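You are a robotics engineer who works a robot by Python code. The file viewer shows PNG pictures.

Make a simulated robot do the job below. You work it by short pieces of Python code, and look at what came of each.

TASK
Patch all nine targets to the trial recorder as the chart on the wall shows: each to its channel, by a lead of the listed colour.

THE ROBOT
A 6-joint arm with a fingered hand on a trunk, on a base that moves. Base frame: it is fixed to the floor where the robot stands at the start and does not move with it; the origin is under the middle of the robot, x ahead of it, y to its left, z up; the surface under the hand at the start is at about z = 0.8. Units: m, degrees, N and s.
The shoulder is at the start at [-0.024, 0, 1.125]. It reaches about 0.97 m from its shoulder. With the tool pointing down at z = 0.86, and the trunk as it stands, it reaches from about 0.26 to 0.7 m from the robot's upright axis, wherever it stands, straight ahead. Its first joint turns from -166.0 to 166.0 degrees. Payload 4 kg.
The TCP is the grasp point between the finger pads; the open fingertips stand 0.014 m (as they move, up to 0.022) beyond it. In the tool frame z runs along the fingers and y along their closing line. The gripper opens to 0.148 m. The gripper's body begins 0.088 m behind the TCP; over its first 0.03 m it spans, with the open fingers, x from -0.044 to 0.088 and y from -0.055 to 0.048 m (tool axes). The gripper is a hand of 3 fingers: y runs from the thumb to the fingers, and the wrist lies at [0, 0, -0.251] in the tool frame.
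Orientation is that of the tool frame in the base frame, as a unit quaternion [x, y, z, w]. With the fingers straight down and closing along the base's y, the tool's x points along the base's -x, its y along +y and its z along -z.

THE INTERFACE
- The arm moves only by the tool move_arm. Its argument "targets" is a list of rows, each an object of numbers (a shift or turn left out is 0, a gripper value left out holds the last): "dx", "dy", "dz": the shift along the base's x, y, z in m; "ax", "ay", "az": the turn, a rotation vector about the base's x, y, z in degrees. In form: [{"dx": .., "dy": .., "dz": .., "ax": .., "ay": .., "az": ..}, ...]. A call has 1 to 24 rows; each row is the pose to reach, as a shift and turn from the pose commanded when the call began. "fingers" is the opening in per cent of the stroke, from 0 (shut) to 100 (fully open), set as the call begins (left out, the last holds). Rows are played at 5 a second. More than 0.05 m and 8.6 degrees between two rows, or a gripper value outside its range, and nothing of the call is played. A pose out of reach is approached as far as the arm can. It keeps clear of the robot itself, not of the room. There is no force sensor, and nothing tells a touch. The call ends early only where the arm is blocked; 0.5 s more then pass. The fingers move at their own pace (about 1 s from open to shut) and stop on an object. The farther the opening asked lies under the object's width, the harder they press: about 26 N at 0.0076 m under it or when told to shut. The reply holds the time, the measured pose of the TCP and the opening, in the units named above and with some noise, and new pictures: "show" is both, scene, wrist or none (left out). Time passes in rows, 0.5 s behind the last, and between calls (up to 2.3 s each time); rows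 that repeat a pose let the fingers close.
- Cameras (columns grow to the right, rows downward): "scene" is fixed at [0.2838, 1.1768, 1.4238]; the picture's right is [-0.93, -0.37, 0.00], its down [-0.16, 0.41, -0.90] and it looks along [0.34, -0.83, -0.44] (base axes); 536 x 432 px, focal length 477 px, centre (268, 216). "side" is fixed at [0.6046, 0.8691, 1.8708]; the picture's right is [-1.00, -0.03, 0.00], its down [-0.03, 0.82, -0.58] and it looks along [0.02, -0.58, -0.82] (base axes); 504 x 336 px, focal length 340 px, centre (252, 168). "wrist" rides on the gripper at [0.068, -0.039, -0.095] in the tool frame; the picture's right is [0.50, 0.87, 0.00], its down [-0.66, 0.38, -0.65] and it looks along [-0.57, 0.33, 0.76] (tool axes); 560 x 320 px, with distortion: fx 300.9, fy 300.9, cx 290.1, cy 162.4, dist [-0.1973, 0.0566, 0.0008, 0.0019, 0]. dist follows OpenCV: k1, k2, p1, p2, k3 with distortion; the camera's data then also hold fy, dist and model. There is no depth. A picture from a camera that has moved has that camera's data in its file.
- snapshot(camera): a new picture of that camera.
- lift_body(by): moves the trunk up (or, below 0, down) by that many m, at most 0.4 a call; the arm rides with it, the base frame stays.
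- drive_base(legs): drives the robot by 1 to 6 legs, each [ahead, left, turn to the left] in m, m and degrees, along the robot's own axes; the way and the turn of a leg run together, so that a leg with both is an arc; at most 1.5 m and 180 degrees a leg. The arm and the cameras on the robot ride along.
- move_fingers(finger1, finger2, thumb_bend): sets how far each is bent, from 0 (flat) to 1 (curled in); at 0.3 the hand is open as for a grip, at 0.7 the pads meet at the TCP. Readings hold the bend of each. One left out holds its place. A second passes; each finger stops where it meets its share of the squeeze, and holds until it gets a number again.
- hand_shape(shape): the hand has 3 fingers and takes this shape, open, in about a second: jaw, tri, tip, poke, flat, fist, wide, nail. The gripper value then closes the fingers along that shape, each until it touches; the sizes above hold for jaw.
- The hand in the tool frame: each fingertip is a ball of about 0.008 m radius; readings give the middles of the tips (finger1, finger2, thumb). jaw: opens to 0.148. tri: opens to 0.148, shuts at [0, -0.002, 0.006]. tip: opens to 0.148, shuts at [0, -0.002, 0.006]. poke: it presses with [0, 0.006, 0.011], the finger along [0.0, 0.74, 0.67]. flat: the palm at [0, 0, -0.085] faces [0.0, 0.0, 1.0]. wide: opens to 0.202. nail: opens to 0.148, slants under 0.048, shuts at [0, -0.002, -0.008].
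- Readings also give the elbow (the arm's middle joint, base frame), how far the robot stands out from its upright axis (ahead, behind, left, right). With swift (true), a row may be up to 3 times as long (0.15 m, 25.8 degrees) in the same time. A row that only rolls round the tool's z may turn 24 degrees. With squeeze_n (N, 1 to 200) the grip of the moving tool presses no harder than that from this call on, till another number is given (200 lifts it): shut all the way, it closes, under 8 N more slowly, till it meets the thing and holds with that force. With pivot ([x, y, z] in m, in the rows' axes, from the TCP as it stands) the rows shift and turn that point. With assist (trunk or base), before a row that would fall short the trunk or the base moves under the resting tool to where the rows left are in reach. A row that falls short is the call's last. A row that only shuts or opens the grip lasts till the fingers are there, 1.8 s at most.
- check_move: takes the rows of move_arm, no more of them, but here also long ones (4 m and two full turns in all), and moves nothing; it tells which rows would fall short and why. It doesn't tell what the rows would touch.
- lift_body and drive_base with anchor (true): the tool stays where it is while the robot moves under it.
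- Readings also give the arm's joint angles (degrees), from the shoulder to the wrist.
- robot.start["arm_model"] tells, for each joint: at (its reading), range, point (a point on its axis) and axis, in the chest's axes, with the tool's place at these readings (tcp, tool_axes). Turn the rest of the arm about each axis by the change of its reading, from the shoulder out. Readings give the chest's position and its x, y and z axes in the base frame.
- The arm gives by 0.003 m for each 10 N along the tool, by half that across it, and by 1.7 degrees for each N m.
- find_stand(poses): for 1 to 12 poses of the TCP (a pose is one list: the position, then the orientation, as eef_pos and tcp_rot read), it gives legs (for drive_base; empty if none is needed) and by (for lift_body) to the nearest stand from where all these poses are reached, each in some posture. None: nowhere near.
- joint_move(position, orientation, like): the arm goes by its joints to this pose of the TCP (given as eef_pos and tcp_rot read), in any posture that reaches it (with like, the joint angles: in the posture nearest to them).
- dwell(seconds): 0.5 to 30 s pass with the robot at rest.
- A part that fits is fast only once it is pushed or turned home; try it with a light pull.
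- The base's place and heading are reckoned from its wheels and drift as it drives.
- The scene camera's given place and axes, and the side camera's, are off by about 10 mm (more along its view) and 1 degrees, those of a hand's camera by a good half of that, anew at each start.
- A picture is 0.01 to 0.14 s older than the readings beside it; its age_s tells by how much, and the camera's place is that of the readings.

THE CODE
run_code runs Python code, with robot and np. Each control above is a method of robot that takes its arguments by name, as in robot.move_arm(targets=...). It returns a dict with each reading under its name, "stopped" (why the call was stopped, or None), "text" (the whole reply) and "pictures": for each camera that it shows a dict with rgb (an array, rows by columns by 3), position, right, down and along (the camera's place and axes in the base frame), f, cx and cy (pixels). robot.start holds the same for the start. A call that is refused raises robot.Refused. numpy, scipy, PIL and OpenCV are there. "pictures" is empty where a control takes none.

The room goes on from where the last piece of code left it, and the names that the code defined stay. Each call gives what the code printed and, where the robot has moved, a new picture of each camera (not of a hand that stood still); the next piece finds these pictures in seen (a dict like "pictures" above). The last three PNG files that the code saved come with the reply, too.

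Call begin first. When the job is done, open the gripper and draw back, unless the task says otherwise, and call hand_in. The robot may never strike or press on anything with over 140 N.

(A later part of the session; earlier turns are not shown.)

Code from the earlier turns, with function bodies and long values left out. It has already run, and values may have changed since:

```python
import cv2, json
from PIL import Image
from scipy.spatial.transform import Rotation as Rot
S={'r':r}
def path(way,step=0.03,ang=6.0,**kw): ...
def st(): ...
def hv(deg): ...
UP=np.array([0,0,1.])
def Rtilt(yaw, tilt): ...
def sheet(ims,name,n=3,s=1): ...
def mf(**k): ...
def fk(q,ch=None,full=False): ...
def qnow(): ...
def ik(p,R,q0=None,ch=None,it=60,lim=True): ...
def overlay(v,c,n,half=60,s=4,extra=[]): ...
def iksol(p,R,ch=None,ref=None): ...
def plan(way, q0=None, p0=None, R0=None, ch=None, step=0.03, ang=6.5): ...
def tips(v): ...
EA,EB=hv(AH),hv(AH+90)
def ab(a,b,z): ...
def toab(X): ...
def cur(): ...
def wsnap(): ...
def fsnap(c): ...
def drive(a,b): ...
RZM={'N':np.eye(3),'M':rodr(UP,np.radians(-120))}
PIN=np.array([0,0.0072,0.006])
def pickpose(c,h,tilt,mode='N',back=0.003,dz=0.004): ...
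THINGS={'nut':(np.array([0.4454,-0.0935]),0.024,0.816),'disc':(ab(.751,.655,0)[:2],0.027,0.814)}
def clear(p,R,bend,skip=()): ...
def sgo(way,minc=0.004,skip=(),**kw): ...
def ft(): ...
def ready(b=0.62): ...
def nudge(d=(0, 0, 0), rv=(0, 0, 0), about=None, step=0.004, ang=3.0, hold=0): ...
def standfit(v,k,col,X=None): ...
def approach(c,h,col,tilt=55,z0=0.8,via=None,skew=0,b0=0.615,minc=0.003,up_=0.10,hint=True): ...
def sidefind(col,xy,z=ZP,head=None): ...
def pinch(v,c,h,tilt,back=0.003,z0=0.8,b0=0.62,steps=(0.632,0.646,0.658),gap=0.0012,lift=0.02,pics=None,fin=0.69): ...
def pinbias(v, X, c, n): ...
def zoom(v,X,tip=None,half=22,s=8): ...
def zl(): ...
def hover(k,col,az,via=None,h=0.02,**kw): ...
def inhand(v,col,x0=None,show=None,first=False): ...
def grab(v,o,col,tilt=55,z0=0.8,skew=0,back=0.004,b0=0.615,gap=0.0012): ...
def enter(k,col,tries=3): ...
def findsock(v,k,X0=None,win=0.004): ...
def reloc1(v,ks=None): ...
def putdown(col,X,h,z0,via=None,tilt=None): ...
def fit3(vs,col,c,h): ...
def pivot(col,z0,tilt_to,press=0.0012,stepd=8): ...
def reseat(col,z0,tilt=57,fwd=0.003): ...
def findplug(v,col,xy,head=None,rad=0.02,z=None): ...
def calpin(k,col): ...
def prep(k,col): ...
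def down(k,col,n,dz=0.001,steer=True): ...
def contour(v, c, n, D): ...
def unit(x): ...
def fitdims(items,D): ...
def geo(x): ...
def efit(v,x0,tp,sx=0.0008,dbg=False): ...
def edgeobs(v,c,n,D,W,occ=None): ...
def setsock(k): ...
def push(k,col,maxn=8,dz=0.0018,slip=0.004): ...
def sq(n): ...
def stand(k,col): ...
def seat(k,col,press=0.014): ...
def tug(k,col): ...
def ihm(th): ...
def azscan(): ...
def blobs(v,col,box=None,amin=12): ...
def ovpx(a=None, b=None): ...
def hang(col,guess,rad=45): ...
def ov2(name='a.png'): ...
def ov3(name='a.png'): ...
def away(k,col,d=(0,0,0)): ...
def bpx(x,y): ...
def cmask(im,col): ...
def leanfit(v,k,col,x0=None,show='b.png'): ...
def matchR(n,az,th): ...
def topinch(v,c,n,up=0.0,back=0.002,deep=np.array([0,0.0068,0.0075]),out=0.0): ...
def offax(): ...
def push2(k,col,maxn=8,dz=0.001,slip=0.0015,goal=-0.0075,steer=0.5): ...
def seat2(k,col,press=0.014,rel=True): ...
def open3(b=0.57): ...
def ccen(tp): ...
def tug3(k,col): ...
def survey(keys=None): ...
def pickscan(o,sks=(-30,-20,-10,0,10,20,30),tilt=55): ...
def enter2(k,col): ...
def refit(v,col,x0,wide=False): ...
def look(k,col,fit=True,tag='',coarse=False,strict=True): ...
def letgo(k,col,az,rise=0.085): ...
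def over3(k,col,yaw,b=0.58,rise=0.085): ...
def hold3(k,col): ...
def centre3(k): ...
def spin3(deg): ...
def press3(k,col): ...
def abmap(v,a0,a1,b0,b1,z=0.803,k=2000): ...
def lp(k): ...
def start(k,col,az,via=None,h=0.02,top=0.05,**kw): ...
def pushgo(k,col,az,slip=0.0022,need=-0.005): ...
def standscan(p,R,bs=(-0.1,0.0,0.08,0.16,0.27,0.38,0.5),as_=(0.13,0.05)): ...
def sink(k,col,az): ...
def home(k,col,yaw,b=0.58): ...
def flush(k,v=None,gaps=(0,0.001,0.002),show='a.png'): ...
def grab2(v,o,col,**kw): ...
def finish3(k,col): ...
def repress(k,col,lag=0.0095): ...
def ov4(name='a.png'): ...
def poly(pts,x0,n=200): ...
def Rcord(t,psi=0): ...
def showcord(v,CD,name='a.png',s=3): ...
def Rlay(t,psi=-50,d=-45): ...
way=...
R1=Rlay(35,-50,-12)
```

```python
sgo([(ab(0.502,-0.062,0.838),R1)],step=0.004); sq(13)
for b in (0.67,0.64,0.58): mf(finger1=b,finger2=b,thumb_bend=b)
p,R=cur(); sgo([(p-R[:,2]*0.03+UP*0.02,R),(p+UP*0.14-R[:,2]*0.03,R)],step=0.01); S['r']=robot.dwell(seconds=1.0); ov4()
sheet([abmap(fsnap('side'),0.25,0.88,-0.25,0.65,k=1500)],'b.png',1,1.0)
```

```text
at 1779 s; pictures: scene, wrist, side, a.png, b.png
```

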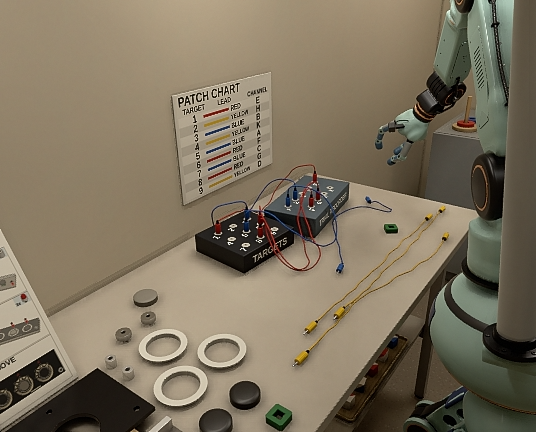

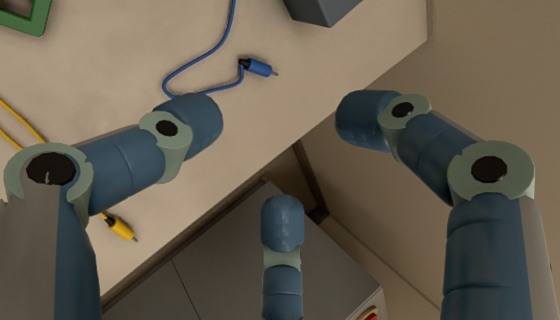

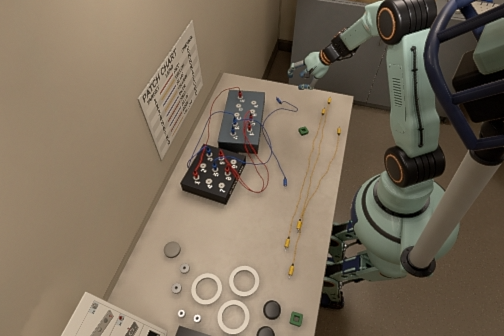

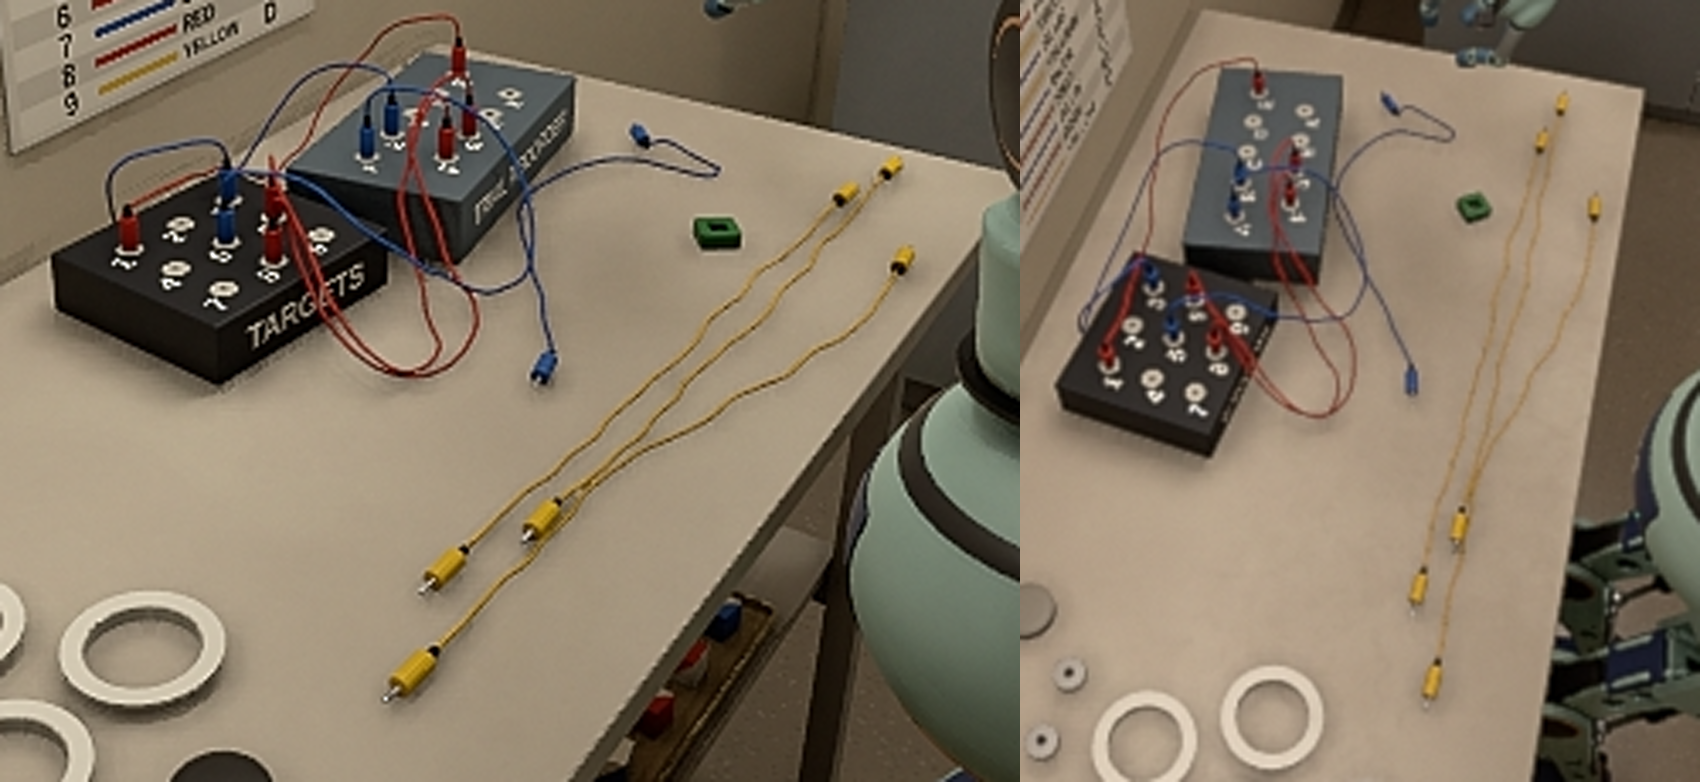

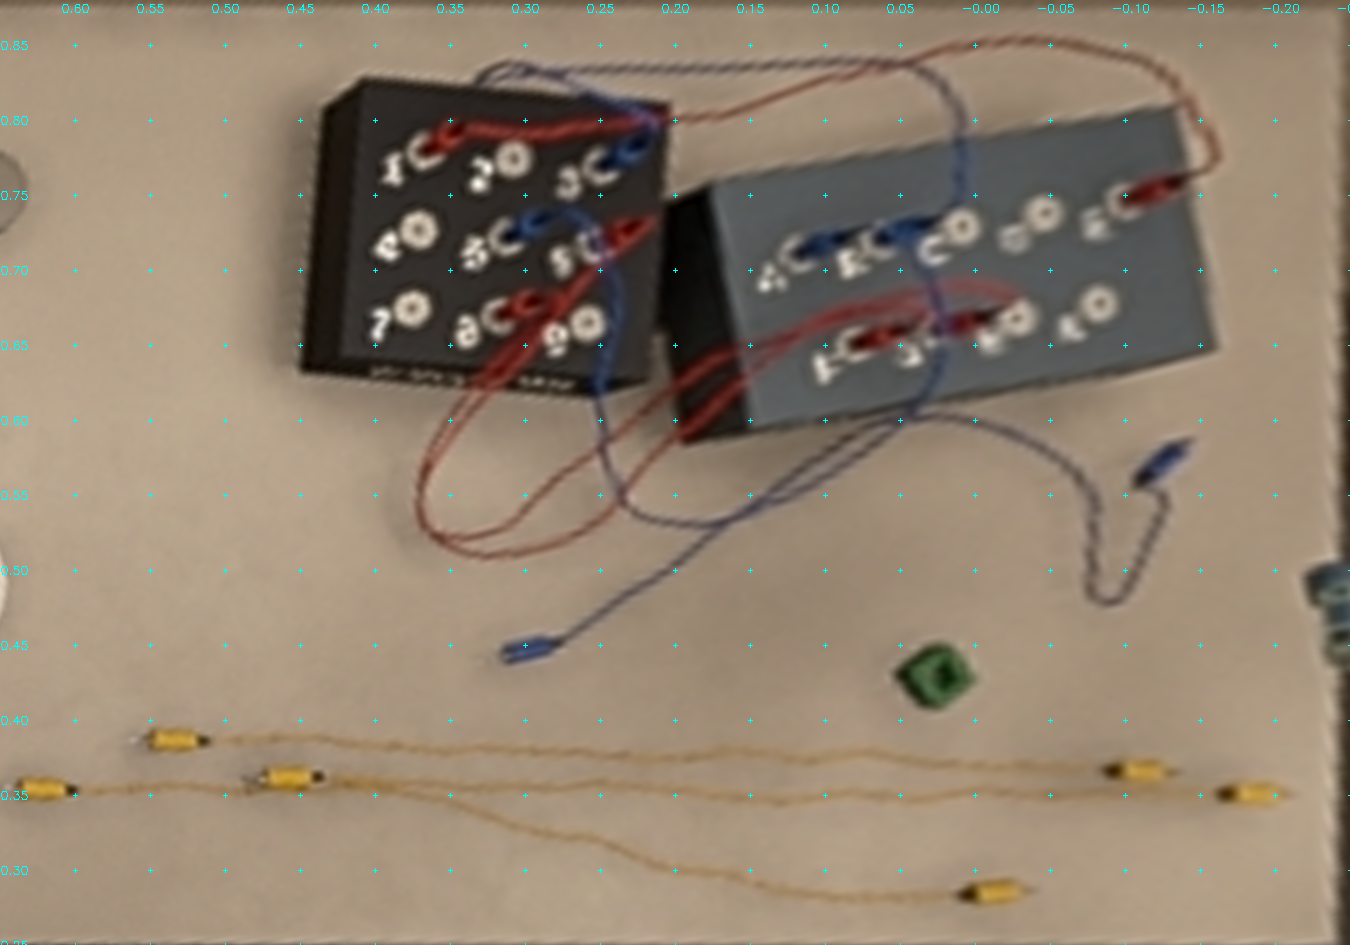

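```python
THINGS['nut']=(ab(0.425,0.035,0)[:2],0.024,0.816)
v=wsnap(); o=findplug(v,'b',ab(0.572,-0.125,0.806),None,z=0.806); print(o,toab(o[0]))
pickscan(o,(-20,-10,0,10,20))
p,R=pickpose(o[0],o[1],55,dz=0.007); standscan(p,R,bs=(0.0,0.08,0.16,0.22,0.27,0.35),as_=(0.135,))
```

```text
(array([ 0.5207, -0.2605,  0.806 ]), np.float64(-64.02923113529937)) [ 0.5691 -0.1228  0.806 ]
-20 [  34.   53.  103. -135.   39.  -12.] True {'rbox': 0.0151}
-10 [  37.   52.  106. -155.   39.   -3.] True {}
0 [  41.   52.  108. -174.   40.    4.] False {}
10 [ 46.  52. 108. 168.  42.  10.] False {}
20 [ 50.  53. 106. 150.  43.  16.] True {}
a 0.135 b0.00 [  -6   46  133 -127   59] b0.08 [   7   46  133 -141   59] b0.16 [  20   47  129 -153   57] b0.22 [  28   48  125 -161   53] b0.27 [  35   49  120 -167   49]X b0.35 [  43   52  110 -176   42]X
at 1779 s; pictures: none, as the robot has not moved
```

```python
sgo([(cur()[0]+UP*0.08,None),(ab(0.62,0.20,1.10),Rtilt(100,0))]); ready(0.615)
drive(0.132,0.15); v=wsnap(); reloc1(v); st()
pickscan(o,(-10,0,10))
v,o=approach(o[0],o[1],'b',via=[(ab(0.52,-0.02,1.06),None)],skew=0,up_=0.12); ov4()
```

```text
drive [[0.011505334648289962, -0.19918855608694094, 0]] None (array([0.131 , 0.1476]), np.float64(-14.342448612459654))
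pos [0.6101, -0.1571, 1.1002] q [17.0, 19.9, 0.0, 83.8, 2.8, 68.9, 47.5] w 0.037 [0.61, 0.61, 1.0] [[0.0225, 0.0131, 0.0054], [-0.022, 0.0126, 0.0064], [0.0008, 0.0283, -0.0388]] base [0.1649, 0.1096, -14.6] t 1789.1
-10 [  14.   47.  125. -135.   53.    1.] True {}
0 [  18.   47.  129. -151.   56.    4.] True {}
10 [  24.   47.  131. -167.   59.    5.] False {}
pos [0.5199, -0.2588, 0.8295] q [18.0, 45.4, 0.0, 129.4, -150.4, 55.4, 3.6] w 0.0369 [0.61, 0.61, 1.0] [[0.0225, 0.0131, 0.0054], [-0.022, 0.0126, 0.0064], [-0.0004, 0.0273, -0.04]] base [0.1648, 0.1093, -14.6] t 1799.5
plug (array([ 0.5178, -0.2628,  0.806 ]), np.float64(-63.69353134093535)) {'table': -0.0021}
at 1799 s; pictures: scene, wrist, side, b.png, a.png
```

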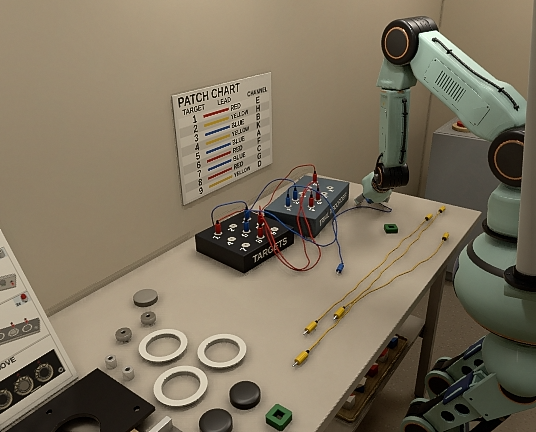

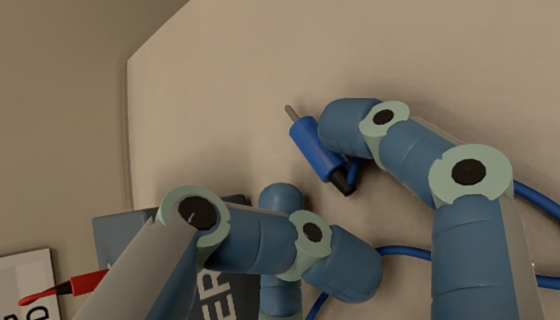

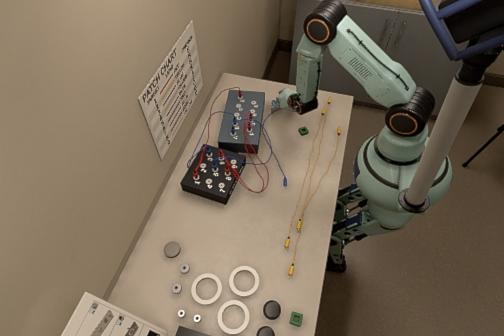

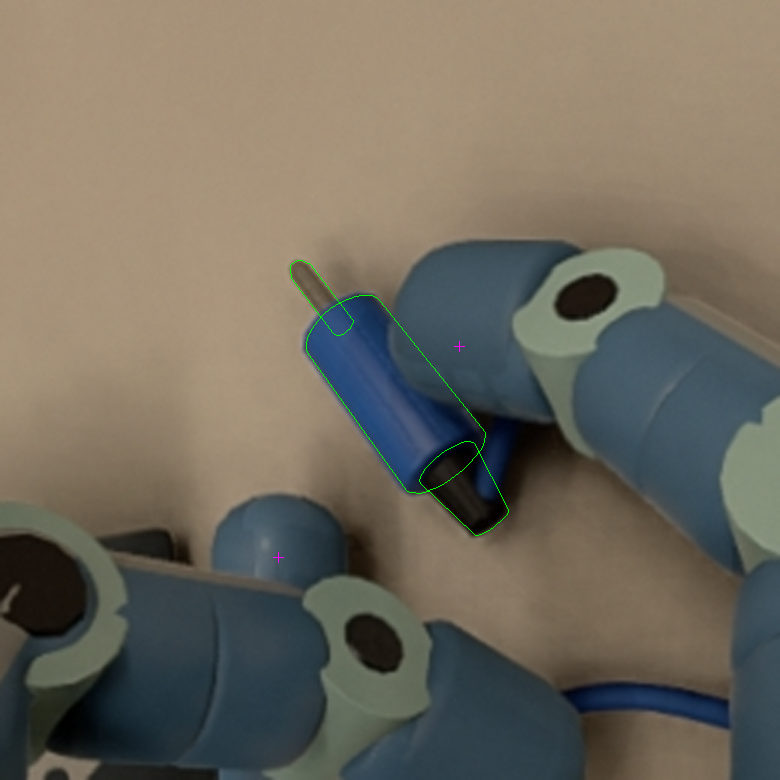

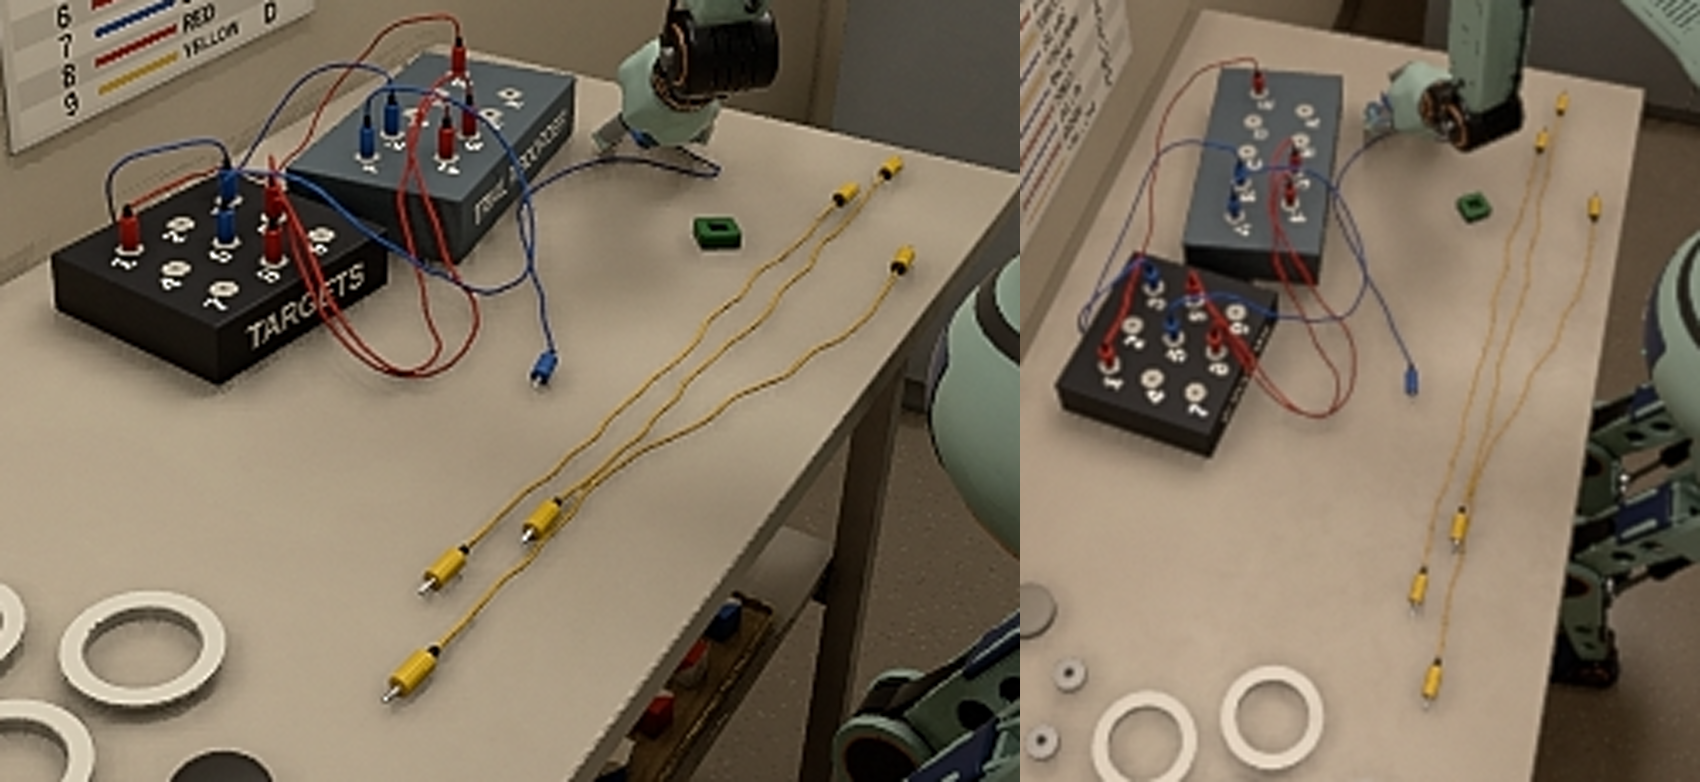

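```python
mf(finger1=0.625,finger2=0.625); v=wsnap(); o=findplug(v,'b',o[0],o[1],z=0.806); print(o)
ok=grab2(v,o,'b',skew=0,back=0.0,gap=0.0,b0=0.625); print(offax())
```

```text
(array([ 0.5176, -0.2629,  0.806 ]), np.float64(-64.20016235220598))
[[ 20.   11.2   6.8 -19.8  10.8   6.4]
 [ 17.8   9.6   6.3 -17.4   9.7   6.3]
 [ 15.6   8.6   6.  -16.3   8.6   6.1]
 [ 15.2   7.2   5.8 -13.8   7.4   6.1]
 [ 10.6   4.2   6.6 -14.5   6.5   8.4]
 [  9.2   7.7   7.5 -15.4  11.1   9.5]]
in hand [-0.0038  0.0155  0.0056] [34.5  1.1] tips along 0.0058 off axis 0.0034 sep 0.0249
True [-0.0017  0.0143  0.0036] [ 17.4849 -10.568 ] {'sd': np.float64(0.0008072389373570061), 'n': 21, 'tot': 29}
(np.float64(3.2), np.float64(-6.2), np.float64(24.9))
at 1811 s; pictures: scene, wrist, side, a.png, b.png
```

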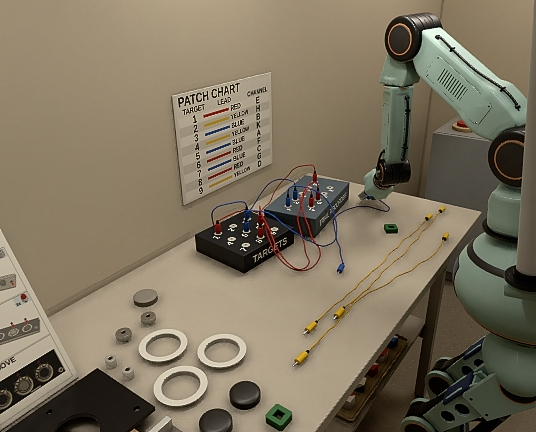

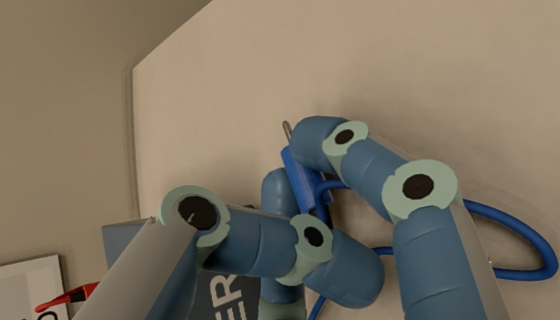

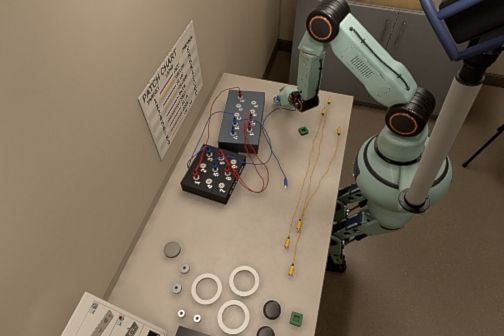

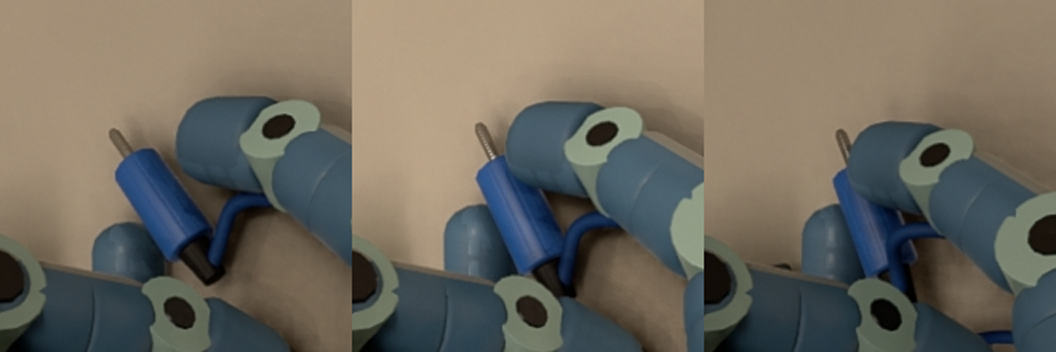

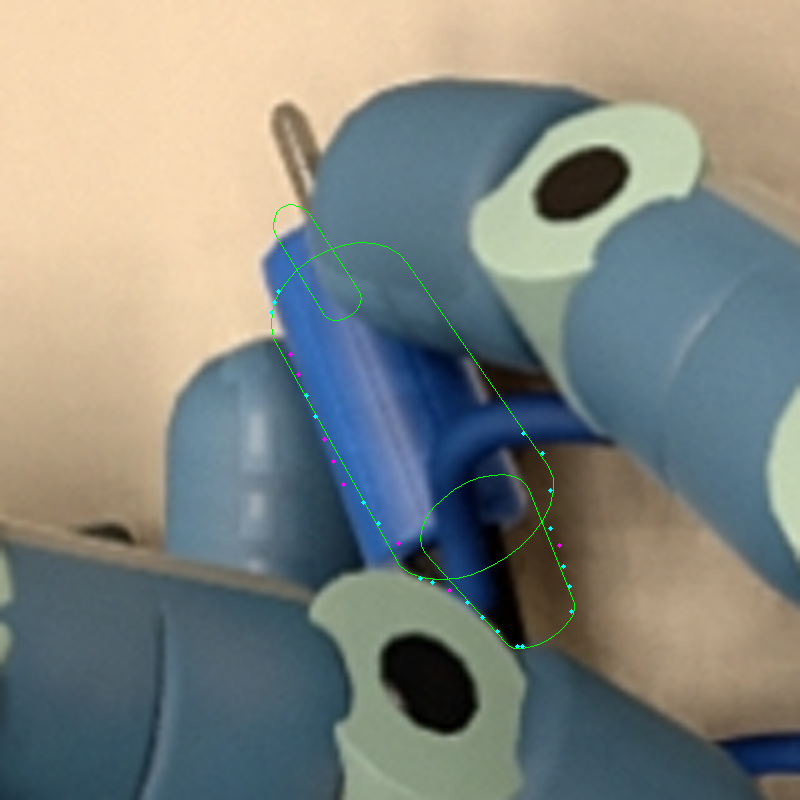

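```python
p,R=cur(); R2=Rot.from_rotvec(UP*np.radians(-25)).as_matrix()@R
way=[(p-UP*0.011,R),(p-UP*0.011-EB*0.075+EA*0.0,R2)]
for w in way: print(toab(w[0]),iksol(*w),clear(*w,S['r']['bend']))
sgo(way,step=0.004,ang=2,minc=0.002); v=wsnap(); Image.fromarray(cv2.resize(np.clip(v['rgb']*1.5,0,255).astype(np.uint8),None,fx=2.5,fy=2.5,interpolation=cv2.INTER_CUBIC)).save('b.png'); ft(); ov4()
```

```text
[ 0.5664 -0.1267  0.828 ] (array([  18.9482,   45.8195,  128.6999, -150.8069,   55.1753,    3.61  ]), True) {'table': 0.0059}
[ 0.5664 -0.2017  0.828 ] (array([  19.8381,   48.4959,  113.0632, -117.5107,   46.8681,  -10.7712]), True) {'table': 0.0059}
[0.67, 0.62, 1.0] [[0.0092, 0.0077, 0.0075], [-0.0154, 0.0111, 0.0095], [-0.0003, 0.0281, -0.0398]]
at 1816 s; pictures: scene, wrist, side, b.png, a.png
```

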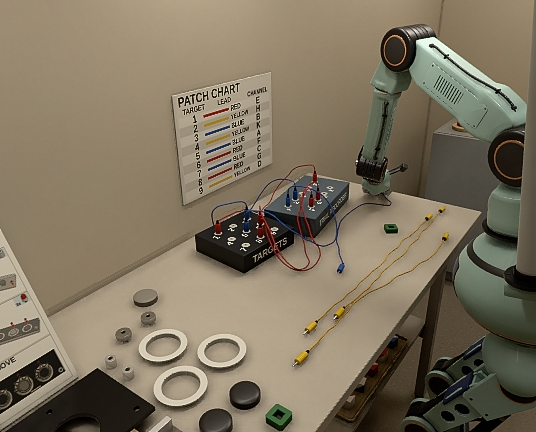

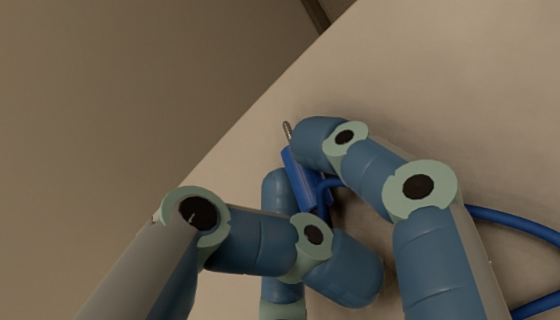

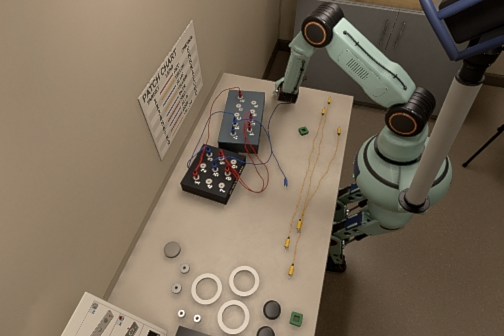

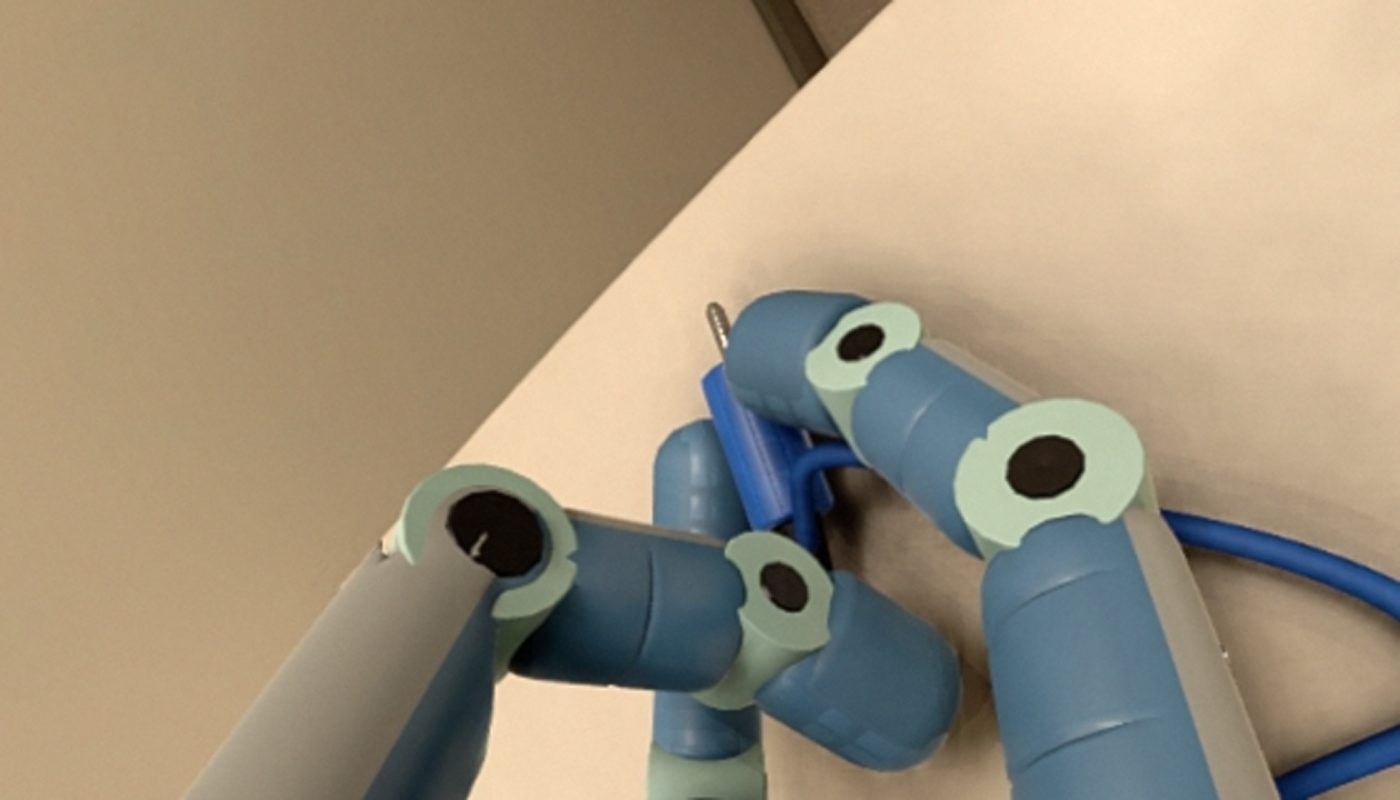

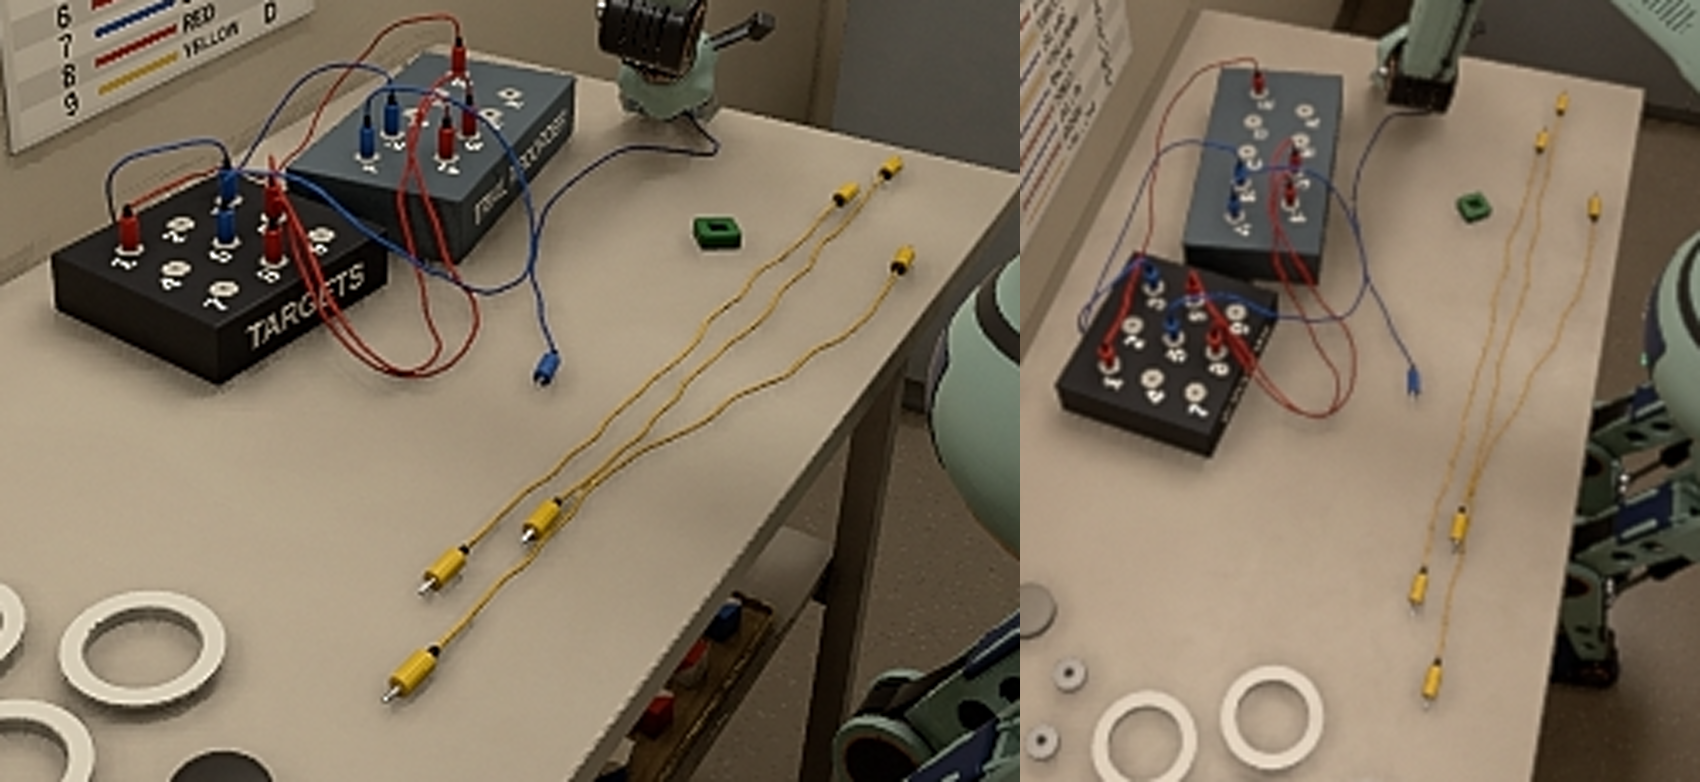

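```python
print(RZM,PIN)
def RP(h,t): return Rtilt(h,t)@RZM['N']
print(np.degrees(Rot.from_matrix(RP(-89,55)@cur()[1].T).magnitude()))
way=[(ab(0.575,-0.175,0.845),RP(-80,35)),(ab(0.575,-0.17,0.85),RP(-60,12)),(ab(0.575,-0.17,0.85),RP(-20,12)),(ab(0.575,-0.17,0.85),RP(25,15))]
for w in way: print(toab(w[0]),iksol(*w),clear(*w,S['r']['bend']))
print(plan(way,step=0.005,ang=3)[1])
```

```text
{'N': array([[1., 0., 0.],
       [0., 1., 0.],
       [0., 0., 1.]]), 'M': array([[-0.5  ,  0.866,  0.   ],
       [-0.866, -0.5  ,  0.   ],
       [ 0.   ,  0.   ,  1.   ]])} [0.     0.0072 0.006 ]
0.19183329679462638
[ 0.575 -0.175  0.845] (array([  25.0148,   38.5477,  113.5481, -107.9076,   20.1278,  -34.1949]), True) {'rbox': 0.0239}
[ 0.575 -0.17   0.85 ] (array([  33.1763,   38.7458,  101.0127,    3.969 ,   22.1471, -170.4732]), False) {}
[ 0.575 -0.17   0.85 ] (array([ 37.0446,  39.6281,  99.6693,  24.8384,  26.2856, 127.6228]), True) {}
[ 0.575 -0.17   0.85 ] (array([40.7371, 43.4457, 92.42  , 31.6927, 40.0249, 75.3724]), True) {}
plan: no good IK [ 0.5147 -0.3077  0.85  ] [  33.1763   38.7458  101.0127    3.969    22.1471 -170.4732]
False
at 1816 s; pictures: none, as the robot has not moved
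```

```python
def slerp_rows(way,step=0.005,ang=3):
    pa,Ra=cur(); rows=[]
    for p1,R1 in way:
        rv=Rot.from_matrix(R1@Ra.T).as_rotvec(); n=max(1,int(np.ceil(np.linalg.norm(p1-pa)/step)),int(np.ceil(np.degrees(np.linalg.norm(rv))/ang)))
        rows+=[(pa+(p1-pa)*i/n,Rot.from_rotvec(rv*i/n).as_matrix()@Ra) for i in range(1,n+1)]; pa,Ra=p1,R1
    return rows
def trace(rows,every=4):
    q=qnow(); worst=0
    for i,(p,R) in enumerate(rows):
        q,e=ik(p,R,q,None); worst=max(worst,e)
        if i%every==0 or i==len(rows)-1: print(i,q.round(0),round(e,4))
    return worst
P=ab(0.575,-0.17,0.85)
way=[(P,RP(-70,45)),(P,RP(-58,32)),(P,RP(-40,22)),(P,RP(-10,20)),(P,RP(25,20))]
rows=slerp_rows(way); trace(rows)
```

```text
0 [  20.   48.  115. -121.   46.  -10.] 0.0
4 [  22.   43.  119. -131.   40.   -9.] 0.0
8 [  25.   39.  122. -143.   33.   -7.] 0.0
12 [  29.   37.  119. -154.   19.   -7.] 0.0
16 [  33.   36.  116. -164.    7.    8.] 0.0904
20 [  35.   36.  116. -164.    6.   65.] 0.4515
24 [  39.   35.  120. -164.   12.   60.] 0.5028
28 [  42.   35.  124. -164.   16.   50.] 0.5285
32 [  44.   34.  127. -164.   20.   42.] 0.5645
36 [  47.   33.  130. -164.   23.   33.] 0.5993
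40 [  50.   32.  133. -164.   25.   25.] 0.6405
44 [  52.   31.  135. -164.   25.   19.] 0.6849
at 1816 s; pictures: none, as the robot has not moved
```

```python
def wrows(P0,P1,wl,step=3):
    q=qnow().copy(); rows=[]; w0=q[3:].copy(); N=sum(int(np.ceil(np.abs(np.array(b)-np.array(a)).max()/step)) for a,b in zip([w0]+wl[:-1],wl)); k=0
    for w1 in wl:
        w1=np.array(w1,float); n=int(np.ceil(np.abs(w1-w0).max()/step))
        for i in range(1,n+1):
            k+=1; q[3:]=w0+(w1-w0)*i/n; P=P0+(P1-P0)*min(1,k/8)
            for _ in range(30):
                pp,RR,ps,ax=fk(q,None,True); J=np.cross(ax[:3],pp-ps[:3]).T; q[:3]+=np.degrees(np.linalg.solve(J,P-pp))*0.7
            rows.append((P,fk(q)[1]))
        w0=w1
    return rows
rows=wrows(cur()[0],ab(0.575,-0.175,0.85),[[-125,25,-10],[-125,-12,-30],[-125,-25,-130]])
nh=np.array([0,-0.57,0.82])
for p_,R_ in rows[::5]+rows[-1:]:
    n_=R_@nh; print(toab(p_).round(3),'z',R_[:,2].round(2),'plug heading %.0f dip %.0f'%(np.degrees(np.arctan2(n_[1],n_[0])),np.degrees(np.arcsin(-n_[2]))),clear(p_,R_,S['r']['bend']))
print(trace(rows,8))
```

```text
[ 0.567 -0.199  0.829] z [ 0.03 -0.8  -0.6 ] plug heading -89 dip 2 {'table': 0.0078}
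[ 0.573 -0.182  0.844] z [ 0.12 -0.67 -0.73] plug heading -84 dip 12 {}
[ 0.575 -0.175  0.85 ] z [ 0.18 -0.54 -0.83] plug heading -79 dip 21 {}
[ 0.575 -0.175  0.85 ] z [ 0.23 -0.38 -0.9 ] plug heading -72 dip 30 {}
[ 0.575 -0.175  0.85 ] z [ 0.3  -0.22 -0.93] plug heading -61 dip 37 {}
[ 0.575 -0.175  0.85 ] z [ 0.31 -0.19 -0.93] plug heading -50 dip 35 {}
[ 0.575 -0.175  0.85 ] z [ 0.32 -0.17 -0.93] plug heading -39 dip 35 {}
[ 0.575 -0.175  0.85 ] z [ 0.33 -0.15 -0.93] plug heading -28 dip 34 {}
[ 0.575 -0.175  0.85 ] z [ 0.34 -0.13 -0.93] plug heading -17 dip 34 {}
[ 0.575 -0.175  0.85 ] z [ 0.35 -0.1  -0.93] plug heading -5 dip 35 {}
[ 0.575 -0.175  0.85 ] z [ 0.36 -0.08 -0.93] plug heading 6 dip 35 {}
[ 0.575 -0.175  0.85 ] z [ 0.36 -0.06 -0.93] plug heading 15 dip 36 {}
0 [  20.   47.  114. -119.   44.  -10.] 0.0
8 [  25.   38.  117. -125.   22.  -12.] 0.0
16 [  33.   36.  112. -125.   -1.  -23.] 0.0
24 [  38.   37.  108. -125.  -14.  -42.] 0.0
32 [  39.   38.  107. -125.  -17.  -65.] 0.0
40 [  40.   38.  106. -125.  -20.  -89.] 0.0
48 [  41.   39.  105. -125.  -23. -112.] 0.0
54 [  41.   40.  104. -125.  -25. -130.] 0.0
1.1853810182724038e-05
at 1816 s; pictures: none, as the robot has not moved
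```

```python
def wz(v=None): 
    v=v or wsnap(); return cv2.resize(np.clip(v['rgb'][:,120:560]*1.5,0,255).astype(np.uint8),None,fx=1.4,fy=1.4,interpolation=cv2.INTER_CUBIC)
ims=[]
for a,b in [(0,22),(22,38),(38,55)]:
    ok=path(rows[a:b],step=0.049,ang=8.5); st(); ims.append(wz())
    if not ok or np.degrees(Rot.from_matrix(cur()[1]@rows[b-1][1].T).magnitude())>3: break
sheet(ims,'b.png',3,1.0); ov4()
```

```text
pos [0.5136, -0.3152, 0.8506] q [37.0, 37.2, 0.0, 108.5, -126.3, -12.4, -31.1] w 0.0374 [0.67, 0.62, 1.0] [[0.0092, 0.0077, 0.0075], [-0.0154, 0.0111, 0.0095], [0.0002, 0.0284, -0.0393]] base [0.1648, 0.1094, -14.6] t 1821.1
pos [0.5122, -0.3123, 0.8486] q [39.1, 38.1, 0.0, 106.9, -124.0, -18.2, -80.9] w 0.0374 [0.67, 0.62, 1.0] [[0.0092, 0.0077, 0.0075], [-0.0154, 0.0111, 0.0095], [0.0002, 0.0284, -0.0393]] base [0.1648, 0.1093, -14.6] t 1824.8
pos [0.5134, -0.316, 0.8512] q [41.4, 39.6, 0.0, 103.6, -125.7, -25.3, -129.3] w 0.0372 [0.67, 0.62, 1.0] [[0.0092, 0.0077, 0.0075], [-0.0154, 0.0111, 0.0095], [0.0003, 0.0282, -0.0402]] base [0.1648, 0.1093, -14.6] t 1828.6
at 1829 s; pictures: scene, wrist, side, b.png, a.png
```

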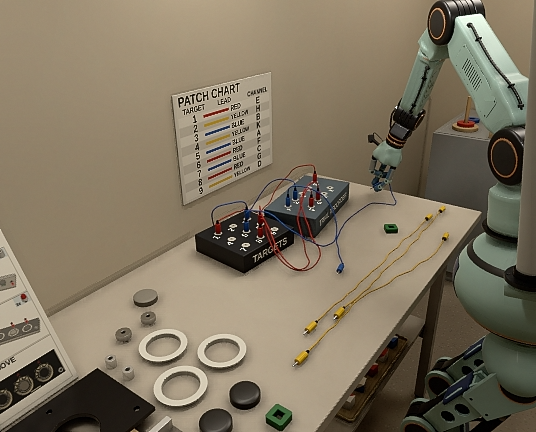

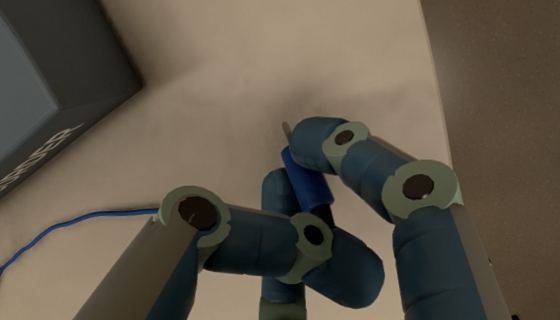

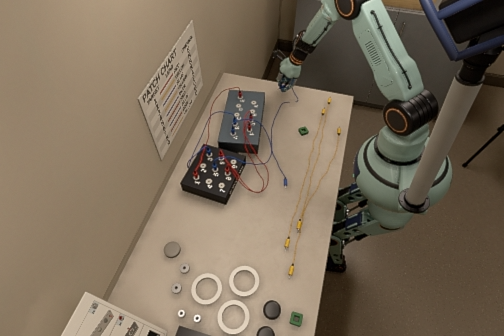

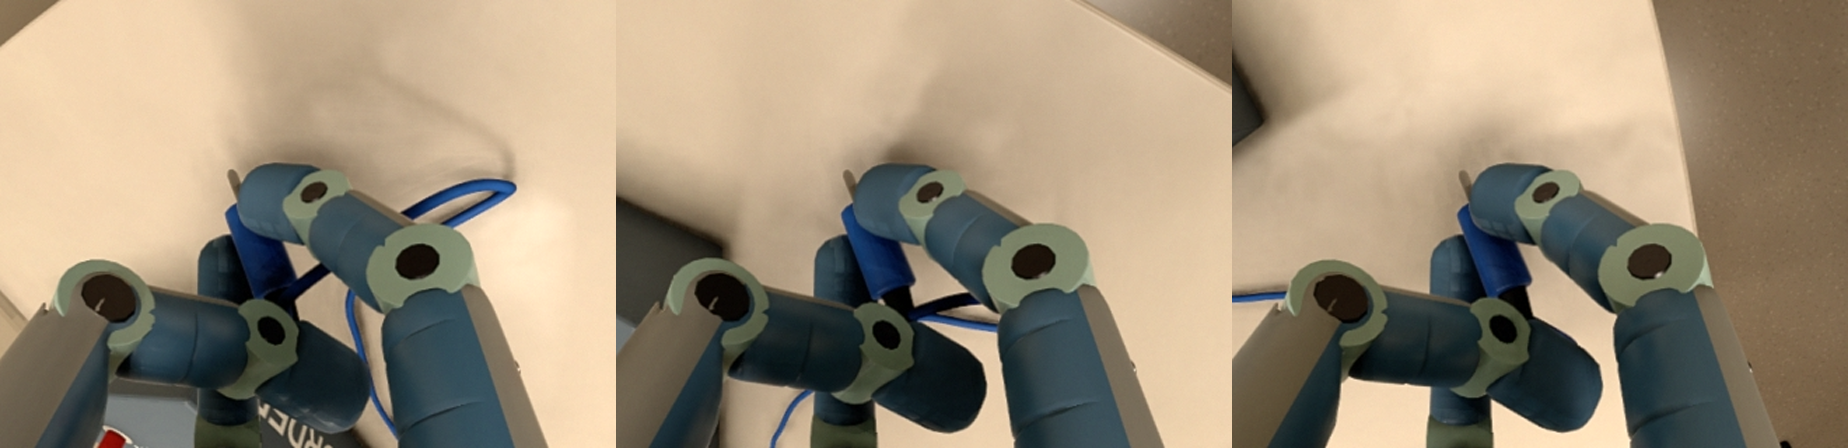

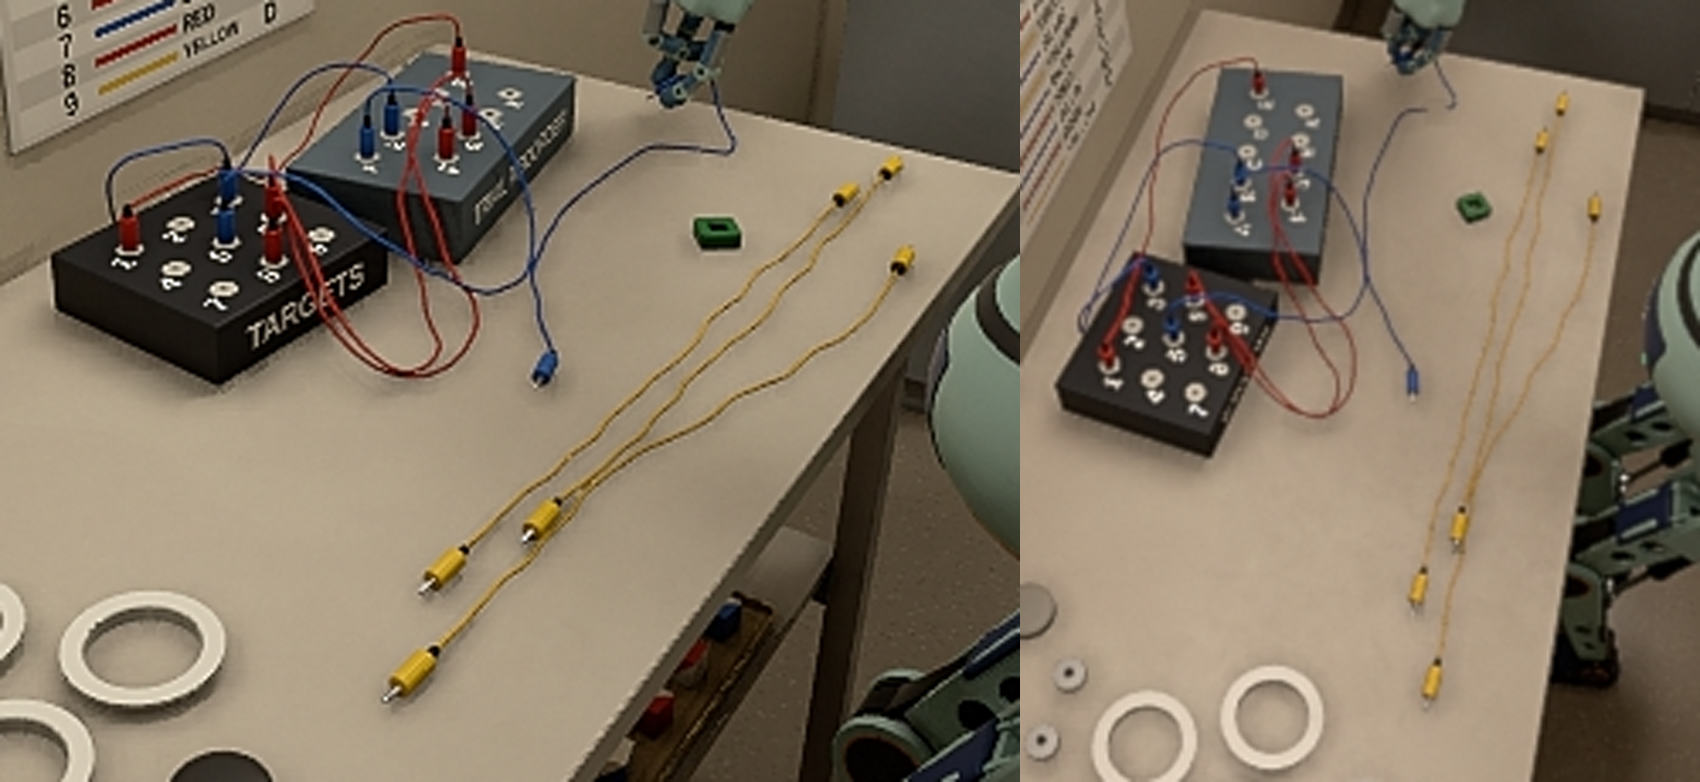

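```python
p,R=cur(); print(clear(p-UP*0.024,R,S['r']['bend']))
nudge(-UP*0.024+EB*0.012+EA*0.004,step=0.004)
mf(finger1=0.645,finger2=0.60); mf(finger1=0.61,finger2=0.59); nudge(UP*0.03,step=0.005); ft()
v=wsnap(); o=findplug(v,'b',cur()[0],None,z=0.806,rad=0.03); print(o); Image.fromarray(overlay(v,o[0],hv(o[1]),half=130,s=3,extra=tips(v))).save('b.png'); ov4(); pickscan(o,(-20,-10,0,10))
```

```text
{'table': 0.0066}
[0.61, 0.59, 1.0] [[0.0209, 0.0119, 0.0057], [-0.0235, 0.0134, 0.006], [-0.0001, 0.029, -0.0386]]
(array([ 0.5035, -0.3088,  0.806 ]), np.float64(6.571708451568867))
-20 [ 51.  51. 117. 123.  56.  11.] True {}
-10 [ 53.  52. 111. 108.  56.  16.] True {}
0 [ 55.  54. 104.  94.  58.  21.] True {}
10 [55. 57. 96. 81. 62. 26.] True {}
at 1834 s; pictures: scene, wrist, side, b.png, a.png
```

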